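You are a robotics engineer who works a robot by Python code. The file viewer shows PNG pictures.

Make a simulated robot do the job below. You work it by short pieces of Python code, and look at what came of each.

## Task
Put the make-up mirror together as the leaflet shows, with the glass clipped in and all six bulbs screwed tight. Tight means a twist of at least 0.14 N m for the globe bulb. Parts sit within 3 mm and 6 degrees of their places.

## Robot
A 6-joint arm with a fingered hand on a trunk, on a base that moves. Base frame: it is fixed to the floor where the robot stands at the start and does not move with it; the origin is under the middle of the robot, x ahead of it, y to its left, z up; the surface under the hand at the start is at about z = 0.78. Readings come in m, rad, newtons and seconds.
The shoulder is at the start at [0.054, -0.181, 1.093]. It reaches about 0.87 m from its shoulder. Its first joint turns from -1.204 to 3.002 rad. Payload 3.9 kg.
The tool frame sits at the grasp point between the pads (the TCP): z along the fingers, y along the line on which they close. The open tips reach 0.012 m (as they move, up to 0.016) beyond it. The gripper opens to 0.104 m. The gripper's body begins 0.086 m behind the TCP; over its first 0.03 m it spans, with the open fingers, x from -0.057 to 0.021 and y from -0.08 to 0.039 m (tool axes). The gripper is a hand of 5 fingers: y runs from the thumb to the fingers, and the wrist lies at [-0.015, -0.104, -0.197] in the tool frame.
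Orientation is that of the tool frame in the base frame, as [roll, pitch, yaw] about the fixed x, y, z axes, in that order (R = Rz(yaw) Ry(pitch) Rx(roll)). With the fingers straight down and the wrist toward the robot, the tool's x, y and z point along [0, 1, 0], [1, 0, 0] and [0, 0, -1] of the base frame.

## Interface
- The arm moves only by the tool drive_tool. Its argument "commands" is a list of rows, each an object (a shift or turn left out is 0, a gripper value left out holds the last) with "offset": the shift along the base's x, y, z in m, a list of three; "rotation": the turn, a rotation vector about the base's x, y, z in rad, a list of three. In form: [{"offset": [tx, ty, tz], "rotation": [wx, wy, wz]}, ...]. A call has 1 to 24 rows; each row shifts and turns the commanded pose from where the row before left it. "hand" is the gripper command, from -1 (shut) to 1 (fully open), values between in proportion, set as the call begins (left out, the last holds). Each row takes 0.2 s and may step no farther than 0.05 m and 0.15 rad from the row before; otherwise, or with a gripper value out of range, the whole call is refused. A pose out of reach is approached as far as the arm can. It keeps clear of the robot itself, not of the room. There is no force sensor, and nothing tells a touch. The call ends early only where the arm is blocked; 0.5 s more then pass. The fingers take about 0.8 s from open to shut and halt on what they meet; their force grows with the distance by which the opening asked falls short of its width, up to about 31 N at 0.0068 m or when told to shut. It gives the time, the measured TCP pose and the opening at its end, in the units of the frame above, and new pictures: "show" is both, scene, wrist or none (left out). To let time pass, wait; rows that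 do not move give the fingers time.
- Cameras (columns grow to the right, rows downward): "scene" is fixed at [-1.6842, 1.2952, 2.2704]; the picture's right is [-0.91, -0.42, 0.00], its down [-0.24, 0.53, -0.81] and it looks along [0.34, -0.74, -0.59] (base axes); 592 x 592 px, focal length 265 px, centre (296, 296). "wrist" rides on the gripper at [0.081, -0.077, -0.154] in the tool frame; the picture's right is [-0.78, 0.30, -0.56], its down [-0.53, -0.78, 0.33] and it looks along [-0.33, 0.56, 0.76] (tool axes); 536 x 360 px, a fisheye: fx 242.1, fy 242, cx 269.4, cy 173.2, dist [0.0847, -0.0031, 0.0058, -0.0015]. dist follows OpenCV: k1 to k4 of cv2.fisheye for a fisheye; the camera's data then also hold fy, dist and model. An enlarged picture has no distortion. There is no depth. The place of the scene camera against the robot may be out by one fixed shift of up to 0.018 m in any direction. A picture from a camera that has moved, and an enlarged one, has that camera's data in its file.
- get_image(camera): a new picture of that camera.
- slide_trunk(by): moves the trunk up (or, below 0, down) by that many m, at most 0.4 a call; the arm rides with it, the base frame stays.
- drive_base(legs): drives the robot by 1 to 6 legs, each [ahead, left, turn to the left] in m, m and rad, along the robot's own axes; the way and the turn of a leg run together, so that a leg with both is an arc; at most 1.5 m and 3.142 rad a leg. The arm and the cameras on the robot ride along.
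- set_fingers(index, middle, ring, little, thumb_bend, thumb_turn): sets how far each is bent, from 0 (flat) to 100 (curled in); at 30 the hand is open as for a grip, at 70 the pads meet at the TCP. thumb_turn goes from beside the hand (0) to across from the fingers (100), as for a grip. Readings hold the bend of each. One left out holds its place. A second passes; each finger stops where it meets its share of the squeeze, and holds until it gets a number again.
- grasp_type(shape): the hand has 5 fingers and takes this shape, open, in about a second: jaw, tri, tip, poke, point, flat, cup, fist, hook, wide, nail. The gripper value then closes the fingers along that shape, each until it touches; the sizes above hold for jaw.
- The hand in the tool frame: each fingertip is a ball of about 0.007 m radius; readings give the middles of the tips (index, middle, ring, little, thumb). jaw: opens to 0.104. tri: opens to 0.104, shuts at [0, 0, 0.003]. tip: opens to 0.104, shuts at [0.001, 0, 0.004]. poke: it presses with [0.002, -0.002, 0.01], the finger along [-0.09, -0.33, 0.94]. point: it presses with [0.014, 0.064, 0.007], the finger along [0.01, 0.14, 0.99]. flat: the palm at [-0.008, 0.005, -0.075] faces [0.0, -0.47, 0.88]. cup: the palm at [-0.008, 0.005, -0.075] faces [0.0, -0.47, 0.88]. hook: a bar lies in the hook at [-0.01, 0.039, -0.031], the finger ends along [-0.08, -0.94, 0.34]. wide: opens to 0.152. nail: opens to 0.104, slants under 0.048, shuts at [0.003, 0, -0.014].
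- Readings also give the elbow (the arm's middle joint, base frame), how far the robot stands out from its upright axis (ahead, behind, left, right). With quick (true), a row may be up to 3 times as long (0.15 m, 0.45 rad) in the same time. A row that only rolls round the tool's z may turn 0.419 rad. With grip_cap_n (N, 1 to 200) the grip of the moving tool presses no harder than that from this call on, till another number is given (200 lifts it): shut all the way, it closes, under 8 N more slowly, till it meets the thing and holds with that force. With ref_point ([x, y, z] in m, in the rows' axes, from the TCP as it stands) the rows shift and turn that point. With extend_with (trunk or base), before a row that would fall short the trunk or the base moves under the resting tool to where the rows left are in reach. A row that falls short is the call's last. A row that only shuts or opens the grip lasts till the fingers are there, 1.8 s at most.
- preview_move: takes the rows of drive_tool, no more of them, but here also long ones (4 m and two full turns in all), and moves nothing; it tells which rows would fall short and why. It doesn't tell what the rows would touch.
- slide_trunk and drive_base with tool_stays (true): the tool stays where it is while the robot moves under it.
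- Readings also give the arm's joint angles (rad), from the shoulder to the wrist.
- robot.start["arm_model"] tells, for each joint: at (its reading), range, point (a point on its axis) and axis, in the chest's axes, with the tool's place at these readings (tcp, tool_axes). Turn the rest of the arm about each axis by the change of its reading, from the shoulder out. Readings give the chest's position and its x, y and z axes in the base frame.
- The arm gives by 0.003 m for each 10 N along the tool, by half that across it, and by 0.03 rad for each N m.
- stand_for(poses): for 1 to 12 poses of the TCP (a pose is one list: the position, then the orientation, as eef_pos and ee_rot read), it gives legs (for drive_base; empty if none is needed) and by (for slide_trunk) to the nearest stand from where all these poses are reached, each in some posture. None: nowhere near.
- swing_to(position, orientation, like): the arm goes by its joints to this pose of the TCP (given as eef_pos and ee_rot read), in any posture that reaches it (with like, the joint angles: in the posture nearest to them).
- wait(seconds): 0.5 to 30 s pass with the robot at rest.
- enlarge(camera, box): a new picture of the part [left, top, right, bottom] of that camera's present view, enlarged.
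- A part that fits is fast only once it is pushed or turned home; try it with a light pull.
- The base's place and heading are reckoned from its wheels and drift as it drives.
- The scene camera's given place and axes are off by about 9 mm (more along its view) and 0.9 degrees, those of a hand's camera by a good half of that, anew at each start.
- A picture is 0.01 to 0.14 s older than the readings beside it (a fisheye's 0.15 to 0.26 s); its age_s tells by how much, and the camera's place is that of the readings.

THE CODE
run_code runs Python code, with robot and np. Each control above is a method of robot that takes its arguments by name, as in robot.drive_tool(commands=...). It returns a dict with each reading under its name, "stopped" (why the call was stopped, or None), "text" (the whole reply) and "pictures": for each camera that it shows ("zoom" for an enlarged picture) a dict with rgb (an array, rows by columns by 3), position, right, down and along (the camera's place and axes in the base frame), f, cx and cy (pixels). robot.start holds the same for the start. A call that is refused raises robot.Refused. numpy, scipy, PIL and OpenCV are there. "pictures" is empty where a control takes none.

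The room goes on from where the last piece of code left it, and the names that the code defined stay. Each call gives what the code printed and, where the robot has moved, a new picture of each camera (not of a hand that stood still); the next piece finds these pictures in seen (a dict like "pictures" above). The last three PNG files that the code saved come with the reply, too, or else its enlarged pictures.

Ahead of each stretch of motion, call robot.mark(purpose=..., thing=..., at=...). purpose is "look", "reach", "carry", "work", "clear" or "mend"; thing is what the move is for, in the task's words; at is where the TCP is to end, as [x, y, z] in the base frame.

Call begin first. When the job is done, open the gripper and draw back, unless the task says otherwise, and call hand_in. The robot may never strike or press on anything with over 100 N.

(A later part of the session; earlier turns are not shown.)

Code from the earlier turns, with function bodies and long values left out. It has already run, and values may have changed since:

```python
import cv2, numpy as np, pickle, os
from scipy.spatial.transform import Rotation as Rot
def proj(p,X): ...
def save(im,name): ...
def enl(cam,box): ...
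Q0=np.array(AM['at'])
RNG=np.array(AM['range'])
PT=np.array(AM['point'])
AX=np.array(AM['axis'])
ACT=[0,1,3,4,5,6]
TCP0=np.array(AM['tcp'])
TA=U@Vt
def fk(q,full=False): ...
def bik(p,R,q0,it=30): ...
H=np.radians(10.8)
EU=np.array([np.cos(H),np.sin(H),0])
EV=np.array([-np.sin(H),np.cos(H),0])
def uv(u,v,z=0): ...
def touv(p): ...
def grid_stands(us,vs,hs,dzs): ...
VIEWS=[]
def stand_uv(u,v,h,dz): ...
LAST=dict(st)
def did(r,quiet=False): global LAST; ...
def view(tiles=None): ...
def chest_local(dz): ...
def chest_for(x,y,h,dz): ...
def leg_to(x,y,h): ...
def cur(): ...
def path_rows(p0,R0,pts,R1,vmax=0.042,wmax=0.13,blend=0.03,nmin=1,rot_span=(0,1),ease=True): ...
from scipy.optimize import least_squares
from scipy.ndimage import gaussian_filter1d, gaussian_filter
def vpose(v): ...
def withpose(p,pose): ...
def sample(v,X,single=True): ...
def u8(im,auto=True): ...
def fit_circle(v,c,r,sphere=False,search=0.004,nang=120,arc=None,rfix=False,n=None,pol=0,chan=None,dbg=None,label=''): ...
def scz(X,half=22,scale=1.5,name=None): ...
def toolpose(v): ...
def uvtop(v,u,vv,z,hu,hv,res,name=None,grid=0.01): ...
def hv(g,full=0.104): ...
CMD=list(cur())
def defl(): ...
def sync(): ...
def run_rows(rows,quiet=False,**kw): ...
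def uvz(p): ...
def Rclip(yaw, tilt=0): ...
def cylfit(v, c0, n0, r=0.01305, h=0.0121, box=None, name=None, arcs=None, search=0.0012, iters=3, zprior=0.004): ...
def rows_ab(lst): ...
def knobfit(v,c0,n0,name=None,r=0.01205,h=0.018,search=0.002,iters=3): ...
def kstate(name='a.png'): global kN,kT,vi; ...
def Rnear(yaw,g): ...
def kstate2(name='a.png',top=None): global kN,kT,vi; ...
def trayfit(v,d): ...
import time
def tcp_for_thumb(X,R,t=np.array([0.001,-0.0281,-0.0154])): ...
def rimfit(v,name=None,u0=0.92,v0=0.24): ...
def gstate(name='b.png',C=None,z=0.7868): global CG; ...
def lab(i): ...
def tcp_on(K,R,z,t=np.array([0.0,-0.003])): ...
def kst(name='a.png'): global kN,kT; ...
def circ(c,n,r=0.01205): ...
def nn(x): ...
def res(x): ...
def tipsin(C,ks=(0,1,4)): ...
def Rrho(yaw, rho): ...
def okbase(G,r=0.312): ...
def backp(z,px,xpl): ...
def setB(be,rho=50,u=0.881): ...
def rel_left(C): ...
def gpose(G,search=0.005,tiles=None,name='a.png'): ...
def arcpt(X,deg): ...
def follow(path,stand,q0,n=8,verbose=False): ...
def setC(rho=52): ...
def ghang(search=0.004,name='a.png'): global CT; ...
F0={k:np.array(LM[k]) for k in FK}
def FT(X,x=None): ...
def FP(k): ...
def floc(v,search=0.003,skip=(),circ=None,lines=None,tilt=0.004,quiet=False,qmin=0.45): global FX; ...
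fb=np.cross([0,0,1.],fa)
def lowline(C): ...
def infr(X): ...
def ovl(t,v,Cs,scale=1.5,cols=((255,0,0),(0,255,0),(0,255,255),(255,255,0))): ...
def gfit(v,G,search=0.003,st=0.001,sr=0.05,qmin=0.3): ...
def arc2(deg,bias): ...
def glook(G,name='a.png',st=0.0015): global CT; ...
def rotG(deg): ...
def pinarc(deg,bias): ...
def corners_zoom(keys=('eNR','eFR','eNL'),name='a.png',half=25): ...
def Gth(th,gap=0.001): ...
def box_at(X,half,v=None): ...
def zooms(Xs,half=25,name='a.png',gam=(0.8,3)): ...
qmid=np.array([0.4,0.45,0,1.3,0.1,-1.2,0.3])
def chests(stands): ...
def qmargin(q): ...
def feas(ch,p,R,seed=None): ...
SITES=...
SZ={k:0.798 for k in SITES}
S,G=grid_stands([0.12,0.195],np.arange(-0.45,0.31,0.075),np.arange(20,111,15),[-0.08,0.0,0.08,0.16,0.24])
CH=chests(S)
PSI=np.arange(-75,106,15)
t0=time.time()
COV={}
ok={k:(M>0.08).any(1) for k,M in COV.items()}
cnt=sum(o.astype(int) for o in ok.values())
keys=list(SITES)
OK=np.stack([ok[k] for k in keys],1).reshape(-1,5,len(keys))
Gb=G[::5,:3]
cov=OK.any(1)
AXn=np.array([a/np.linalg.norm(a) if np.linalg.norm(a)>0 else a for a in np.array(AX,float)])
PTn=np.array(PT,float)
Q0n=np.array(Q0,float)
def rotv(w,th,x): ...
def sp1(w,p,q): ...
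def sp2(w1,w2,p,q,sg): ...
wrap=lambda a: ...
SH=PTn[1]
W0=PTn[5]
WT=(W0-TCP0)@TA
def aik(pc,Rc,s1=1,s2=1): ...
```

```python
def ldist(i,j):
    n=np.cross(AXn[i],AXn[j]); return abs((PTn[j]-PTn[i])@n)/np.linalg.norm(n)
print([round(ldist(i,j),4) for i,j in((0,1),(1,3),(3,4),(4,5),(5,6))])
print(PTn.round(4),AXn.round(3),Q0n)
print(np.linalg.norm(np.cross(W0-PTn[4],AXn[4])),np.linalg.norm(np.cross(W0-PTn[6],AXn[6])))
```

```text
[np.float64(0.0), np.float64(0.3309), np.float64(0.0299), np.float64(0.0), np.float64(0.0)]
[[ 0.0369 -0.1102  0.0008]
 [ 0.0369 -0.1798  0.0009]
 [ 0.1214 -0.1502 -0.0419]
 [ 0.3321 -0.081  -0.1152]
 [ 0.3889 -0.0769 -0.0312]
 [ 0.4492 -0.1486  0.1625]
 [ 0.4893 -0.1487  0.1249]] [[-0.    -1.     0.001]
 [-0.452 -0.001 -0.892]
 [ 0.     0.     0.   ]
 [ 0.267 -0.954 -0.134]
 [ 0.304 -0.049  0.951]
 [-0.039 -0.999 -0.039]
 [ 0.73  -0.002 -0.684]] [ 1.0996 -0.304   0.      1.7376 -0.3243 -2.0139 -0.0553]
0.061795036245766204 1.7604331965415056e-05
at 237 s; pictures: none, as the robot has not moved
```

```python
def crs(a,b): return np.stack([a[...,1]*b[...,2]-a[...,2]*b[...,1],a[...,2]*b[...,0]-a[...,0]*b[...,2],a[...,0]*b[...,1]-a[...,1]*b[...,0]],-1)
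def skw(w): return np.array([[0,-w[2],w[1]],[w[2],0,-w[0]],[-w[1],w[0],0]])
def rotv(w,th,x):
    c,s=np.cos(th)[...,None],np.sin(th)[...,None]; return x*c+(x@skw(w).T)*s+w*((x@w)[...,None]*(1-c))
def sp1(w,p,q): return np.arctan2(((p@skw(w).T)*q).sum(-1),(p*q).sum(-1)-(p@w)*(q@w))
def aik(pc,Rc,it=7):
    W=pc+Rc@WT; d2=((W-SH)**2).sum(-1); w=AXn[3]; vv=SH-PTn[3]; vp=vv-w*(vv@w); M=Rc@TA.T; A7=M@AXn[6]; sh=W.shape
    def f(t5):
        u=PTn[4]+rotv(AXn[4],t5,np.broadcast_to(W0-PTn[4],sh))-PTn[3]; up=u-w*(u@w)[...,None]
        dp2=d2-((u-vv)@w)**2; th0=sp1(w,up,np.broadcast_to(vp,sh)); nu=np.linalg.norm(up,axis=-1); c=(nu**2+vp@vp-dp2)/(2*nu*np.linalg.norm(vp)); ok=np.abs(c)<1
        t4=wrap(th0-np.arccos(np.clip(c,-1,1))); W1=PTn[3]+rotv(w,t4,u)-SH; W1=W1*(np.sqrt(d2)/np.linalg.norm(W1,axis=-1))[...,None]
        t1,t2,o=sp2(AXn[0],AXn[1],W1,W-SH,1); ok&=o
        def back(x): return rotv(AXn[3],-t4,rotv(AXn[1],-t2,rotv(AXn[0],-t1,x)))
        n5,t6,o=sp2(AXn[4],AXn[5],np.broadcast_to(AXn[6],sh),back(A7),1)
        return wrap(n5-t5),(t1,t2,t4,t6,ok&o,back)
    x0=np.zeros(sh[:-1])+0.4; r0,_=f(x0); x1=x0+0.8*r0
    for _ in range(it):
        r1,D=f(x1); sl=np.clip((r1-r0)/np.where(np.abs(x1-x0)<1e-9,1e-9,x1-x0),-3,-0.25); x0,r0=x1,r1; x1=x1-np.clip(r1/sl,-0.6,0.6)
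    t1,t2,t4,t6,ok,back=D; t5=x0; ok=ok&(np.abs(r1)<3e-3)
    e=np.cross(AXn[6],AXn[5]); t7=sp1(AXn[6],np.broadcast_to(e,sh),rotv(AXn[5],-t6,rotv(AXn[4],-t5,back(M@e))))
    q=wrap(np.stack([t1,t2,0*t1,t4,t5,t6,t7],-1)+Q0n); el=SH+rotv(AXn[0],t1,rotv(AXn[1],t2,np.broadcast_to(PTn[3]-SH,sh)))
    return q,ok,el
for qt in(np.array(LAST['joint angles']),qmid,np.array([0.25,-0.086,0,1.485,-0.742,-1.227,1.0]),np.array([-0.185,1.321,0,1.384,1.18,-1.506,-0.735])):
    p,R=fk(qt); q,o,el=aik(p[None],R[None]); print(qt,q[0].round(3),o)
def feas(ch,p,R):
    cp,cR=ch; pc=np.einsum('nji,nj->ni',cR,np.array(p)-cp); Rc=cR.transpose(0,2,1)@R
    d=np.linalg.norm(pc+Rc@WT-SH,axis=1); idx=np.where((d<0.68)&(d>0.2))[0]; m=np.full(len(cp),-1.0); Q=np.zeros((len(cp),7))
    if len(idx):
        q,o,el=aik(pc[idx],Rc[idx]); el=np.einsum('nij,nj->ni',cR[idx],el)+cp[idx]
        o&=~((el@EU>0.44)&(el[:,2]<0.925)|(el[:,2]<0.86)); m[idx]=np.where(o,qmargin(q),-1); Q[idx]=q
    return m,Q
t0=time.time(); m,Q=feas(CH,uv(0.85,0.0,0.8),Rclip(0)); print(time.time()-t0,(m>0.08).sum())
```

```text
[-0.188  1.089  0.     1.058  1.724 -0.993 -1.306] [-0.188  1.089  0.     1.058  1.724 -0.993 -1.306] [ True]
[ 0.4   0.45  0.    1.3   0.1  -1.2   0.3 ] [ 0.4   0.45  0.    1.3   0.1  -1.2   0.3 ] [ True]
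[ 0.25  -0.086  0.     1.485 -0.742 -1.227  1.   ] [ 0.25  -0.086  0.     1.485 -0.742 -1.227  1.   ] [ True]
[-0.185  1.321  0.     1.384  1.18  -1.506 -0.735] [-0.185  1.321  0.     1.384  1.18  -1.506 -0.735] [ True]
0.02611088752746582 165
at 237 s; pictures: none, as the robot has not moved
```

```python
DZ=np.array([-0.08,-0.04,0.0,0.04,0.08,0.12,0.16,0.2,0.245])
S,G=grid_stands([0.195],np.arange(-0.35,0.56,0.05),np.arange(-10,71,10),DZ); CH=chests(S); print(len(S))
PSI=np.arange(-90,106,15); t0=time.time(); COV={}
for k,(u_,v_) in SITES.items():
    M=np.zeros((len(S),len(PSI)))
    for j,ps in enumerate(PSI):
        M[:,j]=np.minimum(feas(CH,uv(u_,v_,SZ[k]),Rclip(ps))[0],feas(CH,uv(u_,v_,0.875),Rclip(ps))[0])
    COV[k]=M
print(time.time()-t0)
ok={k:(M>0.06).any(1) for k,M in COV.items()}; cnt=sum(o.astype(int) for o in ok.values())
for i in np.argsort(-cnt)[:8]: print(G[i].round(3),cnt[i],'miss',[k for k in ok if not ok[k][i]])
OK=np.stack([ok[k] for k in keys],1).reshape(-1,len(DZ),len(keys)); Gb=G[::len(DZ),:3]; cov=OK.any(1)
for i in np.argsort(-cov.sum(1))[:14]: print(Gb[i].round(3),cov[i].sum(),'miss',[k for j,k in enumerate(keys) if not cov[i,j]])
```

```text
1539
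14.559417724609375
[ 0.195  0.05  30.     0.245] 16 miss ['cB', 'cC', 'rA', 'rB', 'rF', 'blk', 'k2']
[ 0.195 -0.    40.     0.245] 16 miss ['cB', 'rA', 'rB', 'blk', 'pnr', 'k2', 'sRn']
[ 0.195  0.05  10.     0.12 ] 15 miss ['cD', 'cB', 'rA', 'rB', 'rE', 'rF', 'blk', 'sil']
[0.195 0.1   0.    0.04 ] 15 miss ['cD', 'cB', 'rA', 'rB', 'rE', 'rF', 'blk', 'sil']
[ 0.195 -0.15  50.     0.245] 15 miss ['cB', 'cC', 'rA', 'rB', 'rC', 'blk', 'sil', 'sRn']
[0.195 0.2   0.    0.04 ] 15 miss ['cD', 'cB', 'rA', 'rB', 'rE', 'rF', 'blk', 'sil']
[0.195 0.1   0.    0.08 ] 15 miss ['cD', 'cB', 'rA', 'rB', 'rE', 'rF', 'blk', 'sil']
[ 0.195  0.2   20.     0.245] 15 miss ['cB', 'cC', 'rA', 'rB', 'blk', 'pfl', 'pfr', 'sRf']
[ 0.195  0.2   20.   ] 23 miss []
[ 0.195  0.25  20.   ] 22 miss ['k2']
[ 0.195  0.3   10.   ] 22 miss ['sRf']
[ 0.195 -0.2   50.   ] 21 miss ['cB', 'rA']
[ 0.195  0.15  20.   ] 21 miss ['cB', 'rF']
[ 0.195  0.25  10.   ] 21 miss ['cB', 'rA']
[ 0.195  0.35  10.   ] 21 miss ['pfr', 'sRf']
[ 0.195 -0.3   60.   ] 20 miss ['cB', 'rA', 'blk']
[ 0.195 -0.15  50.   ] 20 miss ['cB', 'rA', 'sRn']
[ 0.195 -0.1   40.   ] 20 miss ['cB', 'rA', 'rF']
[ 0.195  0.3   20.   ] 20 miss ['k1', 'k2', 'sRf']
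[ 0.195 -0.25  60.   ] 20 miss ['cB', 'rA', 'sRm']
[ 0.195 -0.25  50.   ] 20 miss ['cB', 'rA', 'blk']
[ 0.195 -0.2   60.   ] 19 miss ['cB', 'rA', 'sRm', 'sRn']
at 237 s; pictures: none, as the robot has not moved
```

```python
def table(u,v,h,sites=None,dzs=DZ,psis=np.arange(-90,121,10),thr=0.06,zh=0.875):
    S=np.array([stand_uv(u,v,h,d) for d in dzs]); ch=chests(S); print('base',u,v,h,'  psi from',psis[0],'step',psis[1]-psis[0]); print('     '+' '.join(('%-'+str(len(psis))+'s')%('dz %.2f'%d) for d in dzs))
    for k in (sites or SITES):
        u_,v_=SITES[k]; M=np.array([np.minimum(feas(ch,uv(u_,v_,SZ[k]),Rclip(ps))[0],feas(ch,uv(u_,v_,zh),Rclip(ps))[0]) for ps in psis]).T
        print('%-4s'%k,' '.join(''.join(('0' if p==0 else '#') if x>thr else ('|' if p==0 else '.') for x,p in zip(r,psis)) for r in M))
table(0.2,0.2,20,dzs=[-0.06,0.0,0.06,0.12,0.18,0.245])
table(0.2,-0.2,50,dzs=[-0.06,0.0,0.06,0.12,0.18,0.245])
```

```text
base 0.2 0.2 20   psi from -90 step 10
     dz -0.06               dz 0.00                dz 0.06                dz 0.12                dz 0.18                dz 0.24               
cD   .........|............ .........|............ .........|............ .........|......###... .........|......#####. .........|......######
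cB   .........0###......... .........|............ .........|............ .........|............ .........|............ .........|............
cC   .........|............ ##.......|.....###.... .#####...|.#####...... ...######0####........ ......###0##.......... .........|............
rA   .......##0.###........ .........|............ .........|............ .........|............ .........|............ .........|............
rB   ...#.....|...#........ .....####0###......... ........#0#........... .........|............ .........|............ .........|............
rC   .........|............ .........|............ ####.....|.....####... ..#######0#######..... .....####0#####....... ........#0###.........
rD   .........|............ .........|............ .#.......|...######... #########0########.... ..#######0######...... .....####0###.........
rE   .........|............ .........|............ .........|........#... .........|...#######.. .........|....#######. .........|....########
rF   .........|............ .........|............ .........|............ .........|............ .........|........##.. .........|........###.
blk  .........|......#..... ....##...|...###...... ......###0####........ .........|............ .........|............ .........|............
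sil  .........|............ .........|............ .........|............ .........|......####.. .........|......###### .........|......####..
pfl  ....#....|...###...... ....##...|..####...... #########0#####....... #########0###......... ..#######0#........... ......###|............
pfr  ...#.....|..#......... #####....|.##......... #########0##.......... ..#######0............ .........|............ .........|............
pnl  .........|............ .........|............ .........|............ .........|............ .........|...........# ####.....|.......#####
pnr  .........|............ .........|............ .........|............ .........|............ .........|........#... #........|.....#......
k1   .........|............ .........|............ .........|............ .........|............ .........|............ .........|........####
k2   .........|............ .........|............ .........|............ .........|............ .........|.........#.. .........|.....#......
sLf  .........|......#..... .....#...|.....###.... ....####.|...#####.... #########0#######..... #########0#####....... ..#######0###.........
sLm  .........|............ .........|..........#. ..#......|.........##. ..###....|.......###.. ########.|....######.. #########0########....
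sLn  .........|............ .........|............ .........|............ .........|............ .###.....|..........## ########.|.......#####
sRf  ..#......|#........... ####.....|#........... .########0............ ...#####.|............ .........|............ .........|............
sRm  .........|............ .........|............ .........|............ #........|............ #####....0#........... ..######.|............
sRn  .........|............ .........|............ .........|............ .........|............ .........|............ ###......|.#..........
base 0.2 -0.2 50   psi from -90 step 10
     dz -0.06               dz 0.00                dz 0.06                dz 0.12                dz 0.18                dz 0.24               
cD   .........|............ .........|............ .........|.......##### .........|......#####. .........|......##.... .........|............
cB   .........|............ .........|............ .........|............ .........|............ .........|............ .........|............
cC   .........|............ ...##....|........###. ....#####|....#####... ......###0########.... .........0#####....... .........|............
rA   .........|............ .........|............ .........|............ .........|............ .........|............ .........|............
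rB   ......#..|......#..... ........#0######...... .........|.#.......... .........|............ .........|............ .........|............
rC   .........|...........# .....##..|........###. .......##0#########... .........0#######..... .........|............ .........|............
rD   .........|............ .........|............ ....#....|.......##### ...######0###########. ......###0#########... ........#0#######.....
rE   .........|............ .........|............ .........|............ .........|.........### .........|.........### .........|........####
rF   .........|............ .........|............ .........|............ .........|..........## .........|..........## .........|............
blk  .........0#...##...... .........|............ .........|............ .........|............ .........|............ .........|............
sil  .........|...........# .........0##......###. .........|.########... .........|............ .........|............ .........|............
pfl  .........|............ .........|............ .........|...........# .....###.|.........### ..#######0###...###### #########0##########..
pfr  .........|............ .........|............ .........|............ ...#.....|...........# ..#####..|.........### #########0###..#####..
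pnl  .........|............ .........|............ .........|............ .........|............ ......###0.#.......... .......##0#####.......
pnr  .........|............ .........|............ .........|............ .........|............ .....#...|............ ...######0............
k1   .........|............ .........|............ .........|............ .........|............ .....##..|............ ......###0##..........
k2   .........|............ .........|............ .........|............ .........|............ .........|............ ...######|............
sLf  .........|............ .........|............ .........0..........## .....####0###.....#### ...######0############ #########0############
sLm  .........|............ .........|............ .........|............ .........|#........... .....####0######..#### ...######0############
sLn  .........|............ .........|............ .........|............ .........0............ .........0#####....... .........|############
sRf  .........|............ .........|............ .........|............ .........|............ .##......|...........# #######..|.......###..
sRm  .........|............ .........|............ .........|............ .........|............ .........|............ #####....|............
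sRn  .........|............ .........|............ .........|............ .........|............ .........|............ #####....|............
at 237 s; pictures: none, as the robot has not moved
```

```python
SITES.update(b1=(0.79,0.071),b2=(0.72,0.07),b3=(0.65,0.069),b4=(0.791,-0.004),b5=(0.721,-0.005),b6=(0.652,-0.006)); SZ.update({'b%d'%i:0.836 for i in range(1,7)})
DZ=np.array([-0.06,0.0,0.05,0.1,0.15,0.2,0.245])
S,G=grid_stands([0.08,0.12,0.16,0.2],np.arange(-0.4,0.46,0.05),np.arange(0,71,10),DZ); CH=chests(S); print(len(S))
PSI=np.arange(-90,121,15); t0=time.time(); COV={}
for k,(u_,v_) in SITES.items():
    M=np.zeros((len(S),len(PSI)))
    for j,ps in enumerate(PSI):
        M[:,j]=np.minimum(feas(CH,uv(u_,v_,SZ[k]),Rclip(ps))[0],feas(CH,uv(u_,v_,max(0.875,SZ[k]+0.07)),Rclip(ps))[0])
    COV[k]=M
print(time.time()-t0)
W={k:(M>0.08).sum(1) for k,M in COV.items()}
def best(ks,anyz=False,n=6):
    A=np.stack([W[k] for k in ks],1)
    if anyz: A=A.reshape(-1,len(DZ),len(ks)).max(1); g=G[::len(DZ),:3]
    else: g=G
    sc=A.min(1)+0.1*np.minimum(A,6).mean(1); print(ks)
    for i in np.argsort(-sc)[:n]: print('  ',g[i].round(3),A[i])
best(['cD','cC','pnl','pnr']); best(['cD','cC','pnl','pnr'],True); best(['cB','pfl','pfr']); best(['cB','rA','rB','pfl','pfr','sLf','sRf'],True)
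best(['rC','rD','rE','rF','sLm','sRm','sLn','sRn'],True); best(['blk','sil','k1','k2'],True)
```

```text
4032
40.677194356918335
['cD', 'cC', 'pnl', 'pnr']
   [ 0.2   -0.2   60.     0.245] [3 2 4 2]
   [ 0.2   0.15 20.    0.2 ] [2 1 2 2]
   [ 0.08  0.3  10.    0.1 ] [6 0 6 7]
   [ 0.08   0.25  20.     0.245] [6 0 9 6]
   [ 0.08  0.25 10.    0.1 ] [5 0 7 6]
   [ 0.2    0.3   10.     0.245] [5 0 6 6]
['cD', 'cC', 'pnl', 'pnr']
   [ 0.16 -0.25 50.  ] [ 6  6 10  5]
   [ 0.2   0.35 10.  ] [5 6 6 6]
   [ 0.2  0.3 10. ] [5 7 6 6]
   [ 0.12  0.2  20.  ] [6 6 7 5]
   [ 0.2  -0.35 60.  ] [5 6 7 5]
   [ 0.16  0.3  10.  ] [5 5 9 6]
['cB', 'pfl', 'pfr']
   [ 0.2  0.3 20.   0. ] [4 5 3]
   [ 0.2   0.25 20.    0.  ] [1 4 5]
   [ 0.2   0.3  20.   -0.06] [2 1 5]
   [ 0.2   0.2  20.   -0.06] [3 1 2]
   [ 0.2   0.3  10.   -0.06] [2 1 3]
   [ 0.2   0.25 20.   -0.06] [3 1 2]
['cB', 'rA', 'rB', 'pfl', 'pfr', 'sLf', 'sRf']
   [ 0.2  0.2 20. ] [ 3  3  6  9  8 12  4]
   [ 0.2  0.1 30. ] [ 2  4  6 10  7 12  4]
   [ 0.2   0.25 20.  ] [ 3  2  6  8  6 10  4]
   [ 0.2   0.15 30.  ] [ 2  3  6  9  6 11  4]
   [ 0.2  0.1 40. ] [4 5 7 6 3 8 2]
   [ 0.2   0.05 40.  ] [ 3  2  8  9  5 12  3]
['rC', 'rD', 'rE', 'rF', 'sLm', 'sRm', 'sLn', 'sRn']
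   [ 0.08  0.2  20.  ] [ 5  6  8  6 11  6 12  5]
   [ 0.12  0.2  20.  ] [ 7  6  7  5 11  5 13  5]
   [ 0.08  0.05 30.  ] [ 6  7  6  4 12  7 14  4]
   [ 0.08  0.15 20.  ] [ 5  5  7  4 12  8 13  8]
   [ 0.12  0.25 10.  ] [ 5  6  6  4 11  5 13  5]
   [ 0.16  0.3  10.  ] [ 8  7  7  4 10  4 11  4]
['blk', 'sil', 'k1', 'k2']
   [ 0.16  0.3  10.  ] [4 4 6 7]
   [ 0.16  0.35 10.  ] [4 6 7 4]
   [0.2  0.45 0.  ] [3 5 6 4]
   [ 0.16  0.25 10.  ] [3 3 7 6]
   [0.2 0.4 0. ] [3 4 6 5]
   [ 0.2   0.35 10.  ] [6 5 3 4]
at 237 s; pictures: none, as the robot has not moved
```

```python
for b in((0.2,-0.2,58),(0.2,-0.17,55),(0.19,-0.2,54),(0.17,-0.22,52)): table(*b,sites=['cD','cC','pnl','pnr'],dzs=[0.12,0.16,0.2,0.245])
iv=[i for i,v in enumerate(VIEWS) if abs(v['r']['time']-222.2)<0.05][0]; v=VIEWS[iv]
save(u8(uvtop(v,0.82,0.14,0.7949,0.25,0.23,0.0006,grid=0.02).astype(float)*1.5),'a.png')
iv=[i for i,v in enumerate(VIEWS) if abs(v['r']['time']-210.3)<0.05][0]; v=VIEWS[iv]
save(u8(uvtop(v,0.99,0.28,0.7949,0.06,0.08,0.0002,grid=0.01).astype(float)*1.5),'b.png')
for k,g,r_,z_ in(('cA',(1.025,0.31),0.01305,0.7949),('cB',(1.013,0.284),0.01305,0.7949),('rA',(1.017,0.232),0.01285,0.7976),('cD',(0.70,0.245),0.01305,0.7949),('sil',(0.748,0.275),0.01205,0.8007),('rC',(0.889,0.095),0.01285,0.7976)):
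    f=fit_circle(v,uv(*g,z_),r_,search=0.008); print(k,f and (uvz(f['c']).round(4),round(f['r'],4),round(f['q'],2)))
```

```text
base 0.2 -0.2 58   psi from -90 step 10
     dz 0.12                dz 0.16                dz 0.20                dz 0.24               
cD   ........#0.########### .........0###########. .........|.########... .........|....###.....
cC   .....####0#########... .......##0#######..... ........#0######...... .........|............
pnl  .........|............ .........|............ .....####0#........... ....#####0##..........
pnr  .........|............ .........|............ ....#....|............ ...#####.|............
base 0.2 -0.17 55   psi from -90 step 10
     dz 0.12                dz 0.16                dz 0.20                dz 0.24               
cD   .........|....######## .........|....#######. .........|....######.. .........|...#####....
cC   ....#####0#########... ......###0#######..... .......##0######...... .........|.###........
pnl  .........|............ .........|............ .....####0............ ....#####0#...........
pnr  .........|............ .........|............ .........|............ ..#####..|............
base 0.19 -0.2 54   psi from -90 step 10
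     dz 0.12                dz 0.16                dz 0.20                dz 0.24               
cD   .........|...########. .........|...######... .........|...#####.... .........|............
cC   ......###0########.... ........#0######...... .........|####........ .........|............
pnl  .........|............ ......##.|............ .....####0#........... ....#####0###.........
pnr  .........|............ .........|............ ....###..|............ ...######|............
base 0.17 -0.22 52   psi from -90 step 10
     dz 0.12                dz 0.16                dz 0.20                dz 0.24               
cD   .........|.########... .........|............ .........|............ .........|............
cC   ........#0######...... .........|............ .........|............ .........|............
pnl  .........|............ ......###0............ .....####0##.......... ....#####0#####.......
pnr  .........|............ .........|............ .....###.|............ ...######0............
cA (array([1.0276, 0.3089, 0.7949]), np.float64(0.013), np.float64(0.96))
cB (array([1.0165, 0.2837, 0.7949]), np.float64(0.0131), np.float64(0.98))
rA (array([1.0188, 0.2344, 0.7976]), np.float64(0.0129), np.float64(1.0))
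cD (array([0.7067, 0.2438, 0.7949]), np.float64(0.013), np.float64(0.35))
sil (array([0.7483, 0.277 , 0.8007]), np.float64(0.0121), np.float64(0.91))
rC (array([0.8873, 0.0999, 0.7976]), np.float64(0.013), np.float64(0.9))
at 237 s; pictures: a.png, b.png
```

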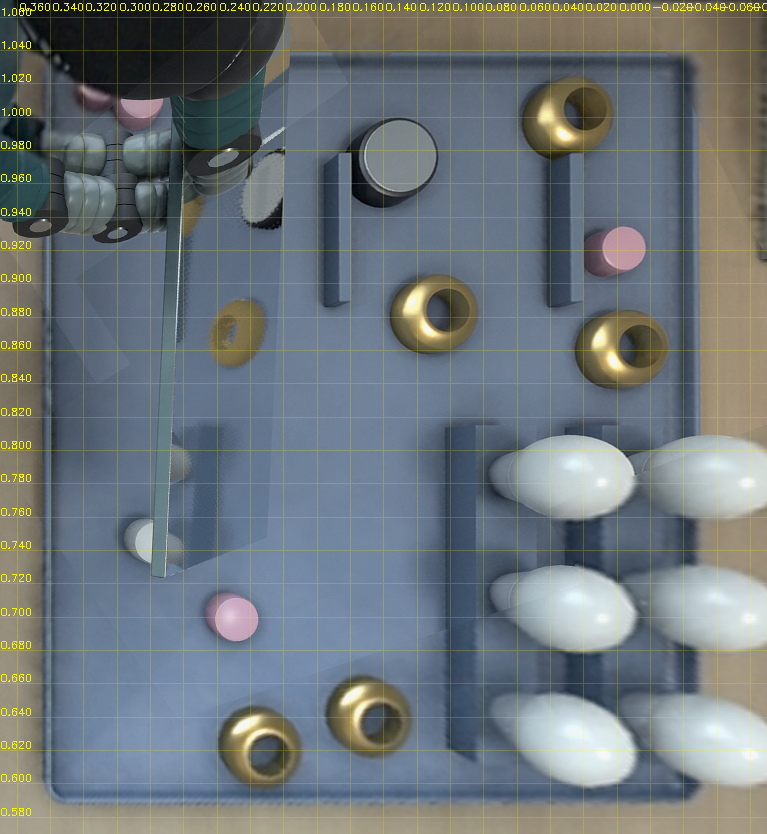

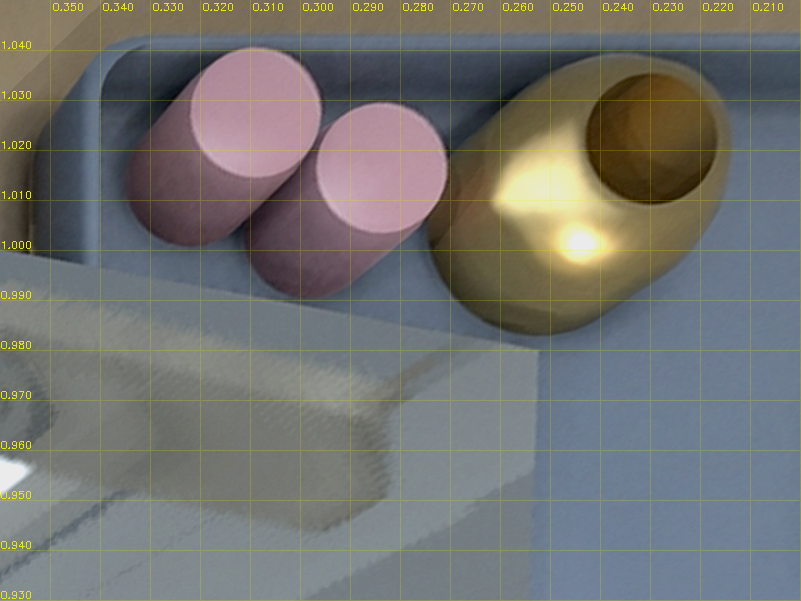

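```python
zz=scz(uv(0.98,-0.12,0.9),half=22,scale=1.0,name=None)
im=u8(zz['rgb'].astype(float)**0.8*3).copy()
for ang,col in((45,(255,0,0)),(55,(0,255,0)),(65,(0,0,255))):
    L=np.array([uv(0.924+s*np.cos(np.radians(ang)),-0.115,0.78+s*np.sin(np.radians(ang))) for s in np.linspace(0,0.3,16)])
    for x in proj(zz,L): cv2.circle(im,(int(x[0]),int(x[1])),2,col,-1)
for x in proj(zz,np.array([F0['oFL'],F0['sLf']])): cv2.circle(im,(int(x[0]),int(x[1])),2,(255,255,0),-1)
save(cv2.resize(im,None,fx=1.5,fy=1.5),'a.png')
table(0.2,-0.19,56,sites=['cD','cC','pnl','pnr'],dzs=[0.2,0.21,0.22,0.23])
```

```text
base 0.2 -0.19 56   psi from -90 step 10
     dz 0.20                dz 0.21                dz 0.22                dz 0.23               
cD   .........|...######... .........|...######... .........|...######... .........|..######....
cC   ........#0######...... .........0#####....... .........0#####....... .........|####........
pnl  .....####0............ .....####0#........... ....#####0#........... ....#####0##..........
pnr  ....#....|............ ....##...|............ ...####..|............ ...####..|............
at 237 s; pictures: a.png
```

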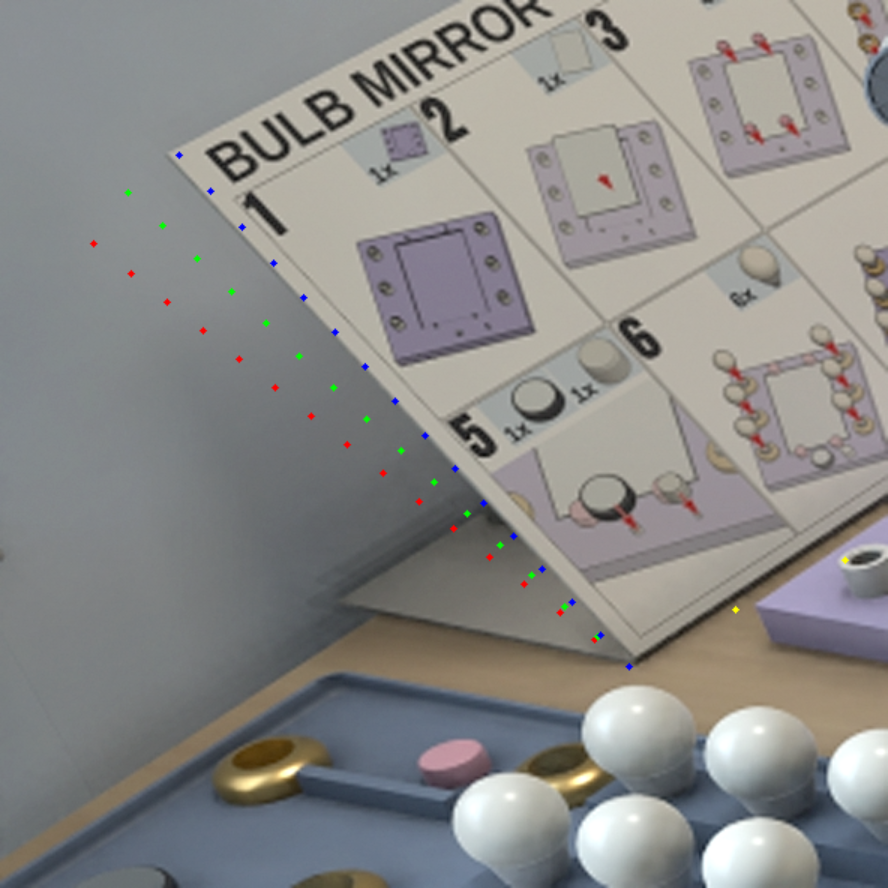

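```python
HP=np.array([[0.008,0.026,0.004,0.011],[-0.009,0.026,0.004,0.011],[0,-0.026,0.003,0.011],[0.008,0.045,-0.03,0.011],[-0.009,0.045,-0.03,0.011],[0.005,0.035,-0.08,0.017],[-0.04,0.03,-0.075,0.017],[-0.045,0.015,-0.04,0.012],[-0.028,0.02,-0.035,0.012],[0,-0.038,-0.018,0.012],[0,-0.055,-0.075,0.025],[-0.02,-0.02,-0.11,0.045],[0.081,-0.077,-0.154,0.035],[-0.015,-0.104,-0.197,0.065]])
BULBS={k:uv(*SITES[k],0.8355) for k in('b1','b2','b3','b4','b5','b6')}
def clearance(p,R,el=None,skip=()):
    X=p+HP[:,:3]@R.T; r=HP[:,3].copy()
    if el is not None:
        X=np.r_[X,el+np.linspace(0,1,6)[:,None]*(X[-1]-el)]; r=np.r_[r,[0.06]*6]
    u,v,z=X@EU,X@EV,X[:,2]; d={}
    d['wall']=(1.125-u-r).min(); d['sill']=(np.hypot(np.maximum(1.07-u,0),np.maximum(np.abs(z-0.945)-0.02,0))-r).min()
    s=np.clip((u-0.924)*0.4226+(z-0.78)*0.9063,0,0.3); dd=np.hypot(u-0.924-s*0.4226,z-0.78-s*0.9063); d['leaflet']=(np.hypot(dd,np.maximum(v+0.115,0))-r).min()
    for k,c in BULBS.items():
        if k not in skip: d[k]=(np.linalg.norm(X-c,axis=1)-0.0225-r).min()
    k=min(d,key=d.get); return d[k],k
def stand_now(): return np.r_[LAST['robot x, y, heading'],0.254-LAST['trunk travel left (down, up)'][1]]
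def chk(rows,start=None,stand=None,skip=(),show=True):
    p,R=start or CMD; st=stand_now() if stand is None else stand; cp,cR=chest_for(*st); Ps=[p];Rs=[R]
    for w in rows: p=p+np.array(w['offset']); R=Rot.from_rotvec(w['rotation']).as_matrix()@R; Ps.append(p);Rs.append(R)
    Ps=np.array(Ps);Rs=np.array(Rs); q,o,el=aik((Ps-cp)@cR,cR.T@Rs); el=el@cR.T+cp; m=np.where(o,qmargin(q),-1)
    cl=[clearance(a,b,e,skip) for a,b,e in zip(Ps,Rs,el)]; j=int(np.argmin([c[0] for c in cl])); dq=np.abs(np.diff(q,axis=0)).max() if len(q)>1 else 0
    if show: print('  chk n %d margin %.2f@%d dq %.2f clear %.3f %s@%d'%(len(rows),m.min(),m.argmin(),dq,cl[j][0],cl[j][1],j))
    return m.min(),cl[j][0],dq
def mv(pts,R1=None,hand=None,cap=None,skip=(),mincl=0.004,dry=False,**k):
    if np.ndim(pts[0])==0: pts=[pts]
    R1=CMD[1] if R1 is None else R1; rows=path_rows(*CMD,pts,R1,**k); m,cl,dq=chk(rows,skip=skip)
    t=robot.preview_move(commands=rows[:24])['text'].split('\n')[0]
    if not t.startswith('every') or cl<mincl or (len(rows)>24 and m<0): raise RuntimeError('not moved: '+t[:200]+' clear %.3f'%cl)
    if dry: return rows
    kw={}
    if hand is not None: kw['hand']=float(hand)
    if cap is not None: kw['grip_cap_n']=cap
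    r=run_rows(rows,quiet=True,**kw); print('  t',r['time'],'tcp',uvz(np.array(r['eef_pos'])).round(4),'gap',r['finger_gap'],end=''); defl()
    if r['stopped']: raise RuntimeError('stopped')
    return r
def trunk(by,stay=False):
    off=CMD[0]-cur()[0]; R=CMD[1]
    r=did(robot.slide_trunk(by=float(by),tool_stays=True) if stay else robot.slide_trunk(by=float(by)),quiet=True); sync(); print('  trunk',stand_now()[3].round(3),'tcp',uvz(CMD[0]).round(4),r['stopped'])
def base(u,v,h,stay=False):
    s=stand_uv(u,v,h,0); kw=dict(tool_stays=True) if stay else {}
    r=did(robot.drive_base(legs=[leg_to(*s[:3])],**kw),quiet=True); sync(); b=LAST['robot x, y, heading']; print('  t',r['time'],'base',touv(np.array(b[:2]+[0])).round(4),np.degrees(b[2]-H).round(2),'tcp',uvz(CMD[0]).round(4),r['stopped'])
OFF=uv(-0.010,-0.0125,0)   # odometry offset of the table things at this stand
b=LAST['robot x, y, heading']; N1=np.array([0.2,-0.19])+touv(OFF); sh=uv(*N1,0)-np.array([b[0],b[1],0])
hov=uv(0.929,-0.008,0.91)+OFF; pa=hov-sh; print(uvz(pa))
robot.mark(purpose='clear',thing='glass',at=[float(x) for x in pa])
mv([CMD[0]+[0,0,0.06]-fb*0.012,pa],Rclip(15),blend=0.05,rot_span=(0.12,1))
robot.mark(purpose='reach',thing='clip',at=[float(x) for x in uv(0.929,-0.008,0.797)+OFF])
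base(*N1,56)
trunk(-0.03)
```

```text
[0.7914 0.0766 0.91  ]
  chk n 13 margin 0.14@3 dq 0.27 clear 0.027 b4@9
  t 240.4 tcp [0.7895 0.0753 0.9121] gap 0.0742  defl uvz mm [-1.9 -1.4  2.1] rot [-0.0041  0.0037  0.0029]
  t 242.8 base [ 0.1865 -0.2007] 55.89 tcp [ 0.919  -0.0238  0.9106] None
  trunk 0.219 tcp [ 0.9205 -0.0227  0.8812] None
at 244 s; pictures: scene, wrist
```

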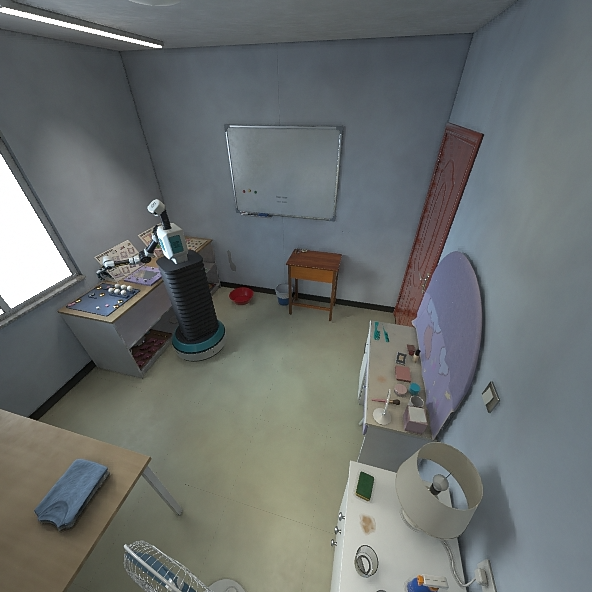

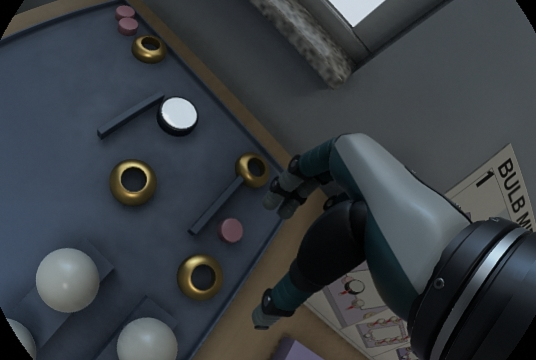

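```python
STAND=5
PR=dict(c=(0.01305,0.7949),r=(0.01285,0.7976),s=(0.01205,0.8007))
def find(k,g,v=None,search=0.008,half=30,r=None,z=None):
    v=v or VIEWS[-1]; r_,z_=PR.get(k[0],(None,None)); r_=r or r_; z_=z or z_; X=uv(*g,z_) if len(g)==2 else np.array(g)
    v['tiles'].append(enl('wrist',box_at(X,half,v)))
    f=fit_circle(v,X,r_,search=search)
    if f: f=fit_circle(v,f['c'],r_,search=0.001) or f
    print(' ',k,f and (uvz(f['c']).round(4),'r %.2f q %.2f'%(f['r']*1000,f['q']))); return f and f['c']
v=view()
o=touv(OFF); P_={}
for k in('rD','rC','rB','cC'): P_[k]=find(k,np.array(SITES[k])+o)
c,n,q=cylfit(v,P_['cC'],np.array([0,0,1.]),name='a.png'); print(uvz(c).round(4),n.round(3),q)
save(u8(uvtop(v,0.92,-0.02,0.7949,0.08,0.08,0.0002,grid=0.01).astype(float)*1.5),'b.png')
```

```text
rD (array([ 0.8656, -0.0295,  0.7976]), 'r 13.14 q 1.00')
  rC (array([0.8852, 0.0848, 0.7976]), 'r 12.57 q 0.62')
  rB (array([0.999 , 0.0053, 0.7976]), 'r 13.92 q 0.43')
  cC (array([ 0.9264, -0.0239,  0.7949]), 'r 13.17 q 0.88')
[ 0.9238 -0.0224  0.8008] [ 0.036 -0.006  0.999] 0.7870370370370371
at 244 s; pictures: a.png, b.png
```

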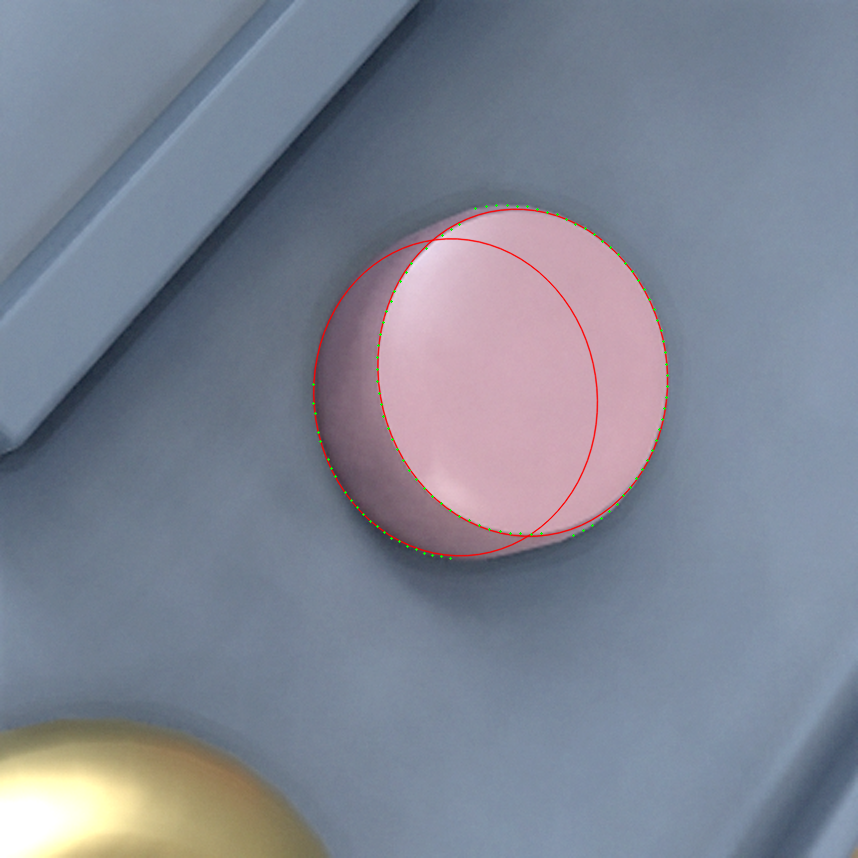

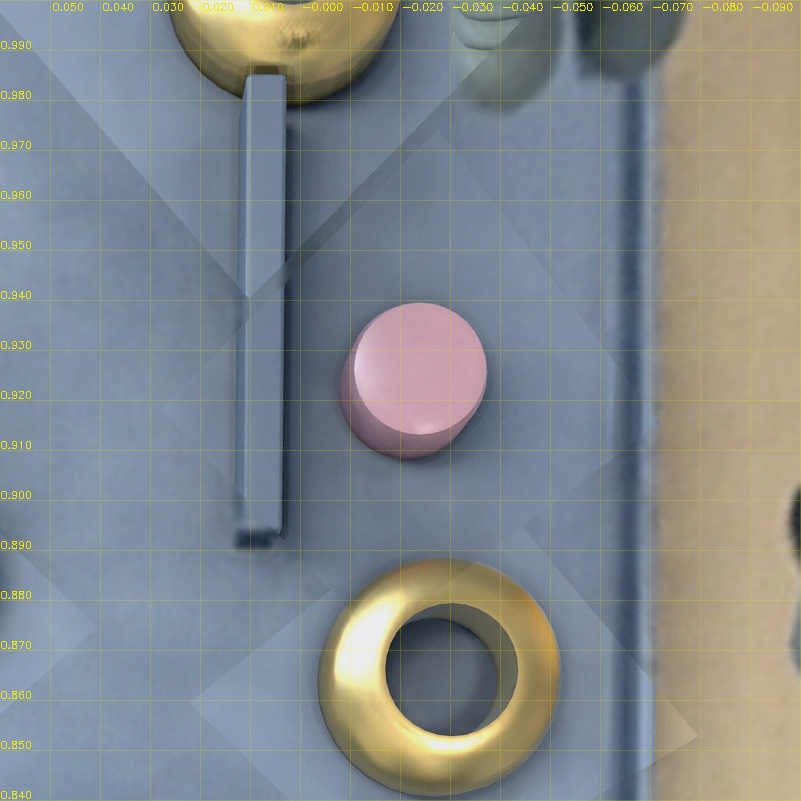

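```python
from scipy.spatial import ConvexHull
SHP=dict(clip=dict(prof=[(0.0135,0),(0.0135,0.0115),(0.0129,0.0122)],top=(0.0129,0.0122),col=(1,-0.5,-0.5),thr=5,full=False))
def frame_of(n):
    e1=np.array([1.,0,0])-n*n[0]; e1/=np.linalg.norm(e1); return e1,np.cross(n,e1)
def lathe_edges(v,sh,c,n,sr,ns=110,gmin=0.25):
    P,Rc=vpose(v); e1,e2=frame_of(n); A=np.linspace(0,2*np.pi,120,endpoint=False); D=np.cos(A)[:,None]*e1+np.sin(A)[:,None]*e2
    X=np.concatenate([c+n*z+D*r for r,z in sh['prof']]); cm=X.mean(0); d=cm-P; L=np.linalg.norm(d); d/=L; b1,b2=frame_of(d) if abs(d[0])<0.9 else (lambda a:(a,np.cross(d,a)))(np.cross(d,[0,0,1.])/np.linalg.norm(np.cross(d,[0,0,1.])))
    to2=lambda X:np.stack([(X-P)@b1,(X-P)@b2],-1)*L/((X-P)@d)[...,None]; to3=lambda Y:cm+Y[...,:1]*b1+Y[...,1:]*b2
    Y=to2(X); Hh=Y[ConvexHull(Y).vertices]; Hh=np.r_[Hh,Hh[:1]]; s=np.r_[0,np.cumsum(np.linalg.norm(np.diff(Hh,axis=0),axis=1))]; ss=np.linspace(0,s[-1],ns,endpoint=False)
    itp=lambda t:np.stack([np.interp(t%s[-1],s,Hh[:,j]) for j in(0,1)],1); B=itp(ss); T=itp(ss+0.0004)-itp(ss-0.0004); kind=np.zeros(ns,int)
    if sh.get('top'):
        r,z=sh['top']; Yt=to2(c+n*z+D*r); Tt=np.roll(Yt,-1,0)-np.roll(Yt,1,0)
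        if np.cross(np.r_[Yt[0]-Yt.mean(0),0],np.r_[Tt[0],0])[2]<0: Tt=-Tt
        eq=ConvexHull(Y).equations; dist=-(Yt@eq[:,:2].T+eq[:,2]).max(1); k=np.where(dist>sr+0.0012)[0][::2]
        B=np.r_[B,Yt[k]]; T=np.r_[T,Tt[k]]; kind=np.r_[kind,np.ones(len(k),int)]
    T/=np.linalg.norm(T,axis=1,keepdims=True); N=np.c_[T[:,1],-T[:,0]]; st=0.00005; o=np.arange(-sr-0.0008,sr+0.0008,st)
    im=sum(sample(v,to3(B[:,None]+T[:,None]*w+N[:,None]*o[None,:,None])) for w in(-0.0002,0,0.0002))/3; im=np.sqrt(np.maximum(im,0))*16
    g=np.linalg.norm(gaussian_filter1d(im,2.5,axis=1,order=1),axis=2); col=im@np.array(sh['col'],float) if sh.get('col') else None
    gc=None if col is None else np.maximum(0,-gaussian_filter1d(col,2.5,axis=1,order=1))
    out=[]; 
    for k in range(len(B)):
        gg=g[k] if (gc is None or kind[k]==1) else g[k]*0.5+2*gc[k]
        j=14+gg[14:-14].argmax()
        if j in(14,len(o)-15) or gg[j]<(gmin if kind[k]==0 else 0.12): continue
        if col is not None and kind[k]==0 and col[k,j-13:j-6].mean()<sh['thr']: continue
        if col is not None and kind[k]==1 and not sh.get('full') and min(col[k,j-13:j-6].mean(),col[k,j+6:j+13].mean())<sh['thr']: continue
        den=gg[j-1]-2*gg[j]+gg[j+1]; y=B[k]+N[k]*(o[j]+st*0.5*(gg[j-1]-gg[j+1])/den); ray=to3(y)-P; m=np.cross(T[k,0]*b1+T[k,1]*b2,ray); m/=np.linalg.norm(m)
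        if m@(N[k,0]*b1+N[k,1]*b2)<0: m=-m
        out.append((kind[k],m,to3(y)))
    return np.array([a for a,b,c_ in out]),np.array([b for a,b,c_ in out]),np.array([c_ for a,b,c_ in out]),len(B)
def lathe_res(sh,c,n,P,kind,M):
    nm=M@n; pl=np.sqrt(np.maximum(0,1-nm**2)); base=M@(c-P)
    h=np.max([base+nm*z+r*pl for r,z in sh['prof']],0)
    if sh.get('top'): h=np.where(kind==1,base+nm*sh['top'][1]+sh['top'][0]*pl,h)
    return h
def lfit(v,sh,c0,n0=(0,0,1.),search=0.0015,sp=(0.003,0.003,0.003),sn=0.08,name=None,tile=True,quiet=False,half=32):
    sh=SHP[sh] if isinstance(sh,str) else sh; P,Rc=vpose(v); c0=np.array(c0,float); n0=np.array(n0,float); c=c0.copy(); n=n0.copy(); e1,e2=frame_of(n0); x=np.zeros(5)
    hm=max(z for r,z in sh['prof'])/2
    if tile: v['tiles'].append(enl('wrist',box_at(c0+n0*hm,half,v)))
    def un(x): nn=n0+x[3]*e1+x[4]*e2; nn/=np.linalg.norm(nn); return c0+x[:3]+(n0-nn)*hm,nn
    for sr in(search,min(search,0.0008),0.0004):
        kind,M,E,nb=lathe_edges(v,sh,c,n,sr)
        if len(kind)<12: print('  lfit: too few edges'); return c,n,0
        f=lambda x:np.r_[lathe_res(sh,*un(x),P,kind,M)/0.00006,x[:3]/np.array(sp),x[3:]/sn]
        for fs in((8,3,1) if sr==search else (1.5,)): s=least_squares(f,x,loss='cauchy',f_scale=fs,x_scale=[.001]*3+[.05]*2); x=s.x
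        c,n=un(x)
    inl=np.abs(s.fun[:-5])<2; q=inl.sum()/nb; v['edges']=(kind,M,E,inl)
    if name:
        z=withpose(v['tiles'][-1],vpose(v)); im=cv2.resize(u8(z['rgb'].astype(float)**0.7*5.5),None,fx=1.5,fy=1.5,interpolation=cv2.INTER_CUBIC)
        A=np.linspace(0,2*np.pi,80); a,b=frame_of(n); D=np.cos(A)[:,None]*a+np.sin(A)[:,None]*b
        for r,zz in [sh['prof'][0],sh.get('top') or sh['prof'][-1]]: cv2.polylines(im,[np.round((proj(z,c+n*zz+D*r)*1.5-0.5)*16).astype(np.int32)],False,(255,255,0),1,cv2.LINE_AA,4)
        for X,i in zip(E,inl): cv2.circle(im,tuple(int(a) for a in proj(z,X)*1.5),2,(0,200,0) if i else (255,0,0),-1)
        if name is True: return c,n,q,im
        save(im,name)
    if not quiet: print('  fit bottom',uvz(c).round(4),'tilt uv deg',np.degrees(touv(n)).round(1),'q %.2f'%q)
    return c,n,q
c,n,q=lfit(v,'clip',P_['cC']-[0,0,0.0122],sp=(0.003,0.003,0.0002),sn=0.003,name='a.png')
kind,M,E,inl=v['edges']; P,_=vpose(v)
def shp(x): return dict(prof=[(x[0],0),(x[0],x[1]-x[3]),(x[2],x[1])],top=(x[2],x[1]))
s=least_squares(lambda x:lathe_res(shp(x[2:]),np.r_[x[:2],0.7827],np.array([0,0,1.]),P,kind,M)/0.00005,np.r_[c[:2],0.0135,0.0122,0.0129,0.0007],loss='cauchy',x_scale=0.001); print(s.x,np.abs(s.fun).mean())
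```

```text
fit bottom [ 0.9254 -0.0236  0.7847] tilt uv deg [-0.   1.1] q 0.61
[0.9149 0.1499 0.0141 0.0112 0.0132 0.0022] 0.4061639744129618
at 244 s; pictures: a.png
```

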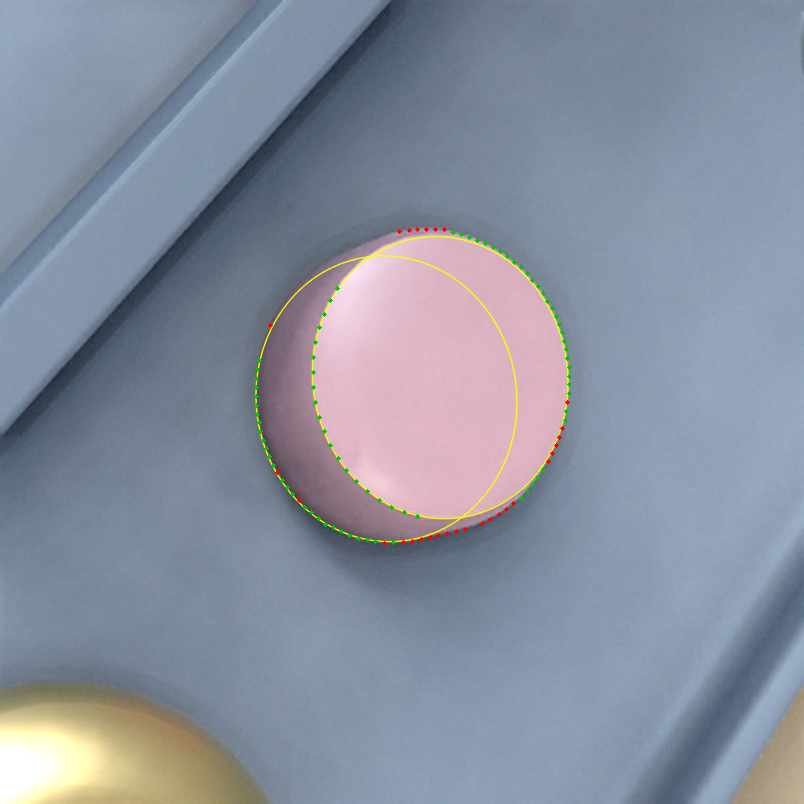

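```python
SHP['clip'].update(prof=[(0.0141,0),(0.0141,0.009),(0.0132,0.0112)],top=(0.0132,0.0112))
c,n,q=lfit(v,'clip',np.r_[s.x[:2],0.7827],sp=(0.003,0.003,0.0002),sn=0.003,tile=False)
R1=Rclip(18); pg=c+R1[:,1]*0.001; pg[2]=0.812
mv([pg+[0,0,0.03],pg],R1,hand=hv(0.038),cap=10,vmax=0.025,nmin=5)
v=view(); print(LAST['shape'],np.array(LAST['fingertips'])[[0,1,4]].tolist())
c,n,q=lfit(v,'clip',c,search=0.003,sp=(0.003,0.003,0.0003),sn=0.003,name='a.png',half=36)
p_,R_=toolpose(v); print('clip in tool',((c-p_)@R_*1000).round(1))
def calib(v,x0,mk,z=0.7827):
    kind,M,E,inl=v['edges']; P,_=vpose(v)
    s=least_squares(lambda x:np.r_[lathe_res(mk(x[2:]),np.r_[x[:2],z],np.array([0,0,1.]),P,kind,M)/0.00005,(x[2:]-x0[2:])/0.002],x0,loss='cauchy',x_scale=0.001); print((s.x[2:]*1000).round(2),np.abs(s.fun).mean().round(2)); return s.x
mkc=lambda x:dict(prof=[(x[4],0),(x[0],x[5]),(x[0],x[1]-x[3]),(x[2],x[1])],top=(x[2],x[1]))
xc=calib(v,np.r_[c[:2],0.0141,0.0112,0.0132,0.0022,0.0137,0.001],mkc)
```

```text
fit bottom [ 0.9267 -0.0241  0.783 ] tilt uv deg [-0.1 -0. ] q 0.87
  chk n 5 margin 0.18@5 dq 0.10 clear 0.041 leaflet@5
  t 245.3 tcp [ 0.9259 -0.0227  0.8123] gap 0.0362  defl uvz mm [-1.7  1.1  0.3] rot [-0.0027  0.005  -0.0035]
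tri [[0.0094, 0.0225, 0.0025], [-0.0093, 0.0233, 0.0031], [0.0002, -0.0237, 0.0016]]
  fit bottom [ 0.9258 -0.0242  0.7809] tilt uv deg [-0.  -0.1] q 0.89
clip in tool [ 0.9  0.3 30.9]
[13.98 11.15 13.06  2.26 13.93  0.99] 0.33
at 245 s; pictures: scene, wrist, a.png
```

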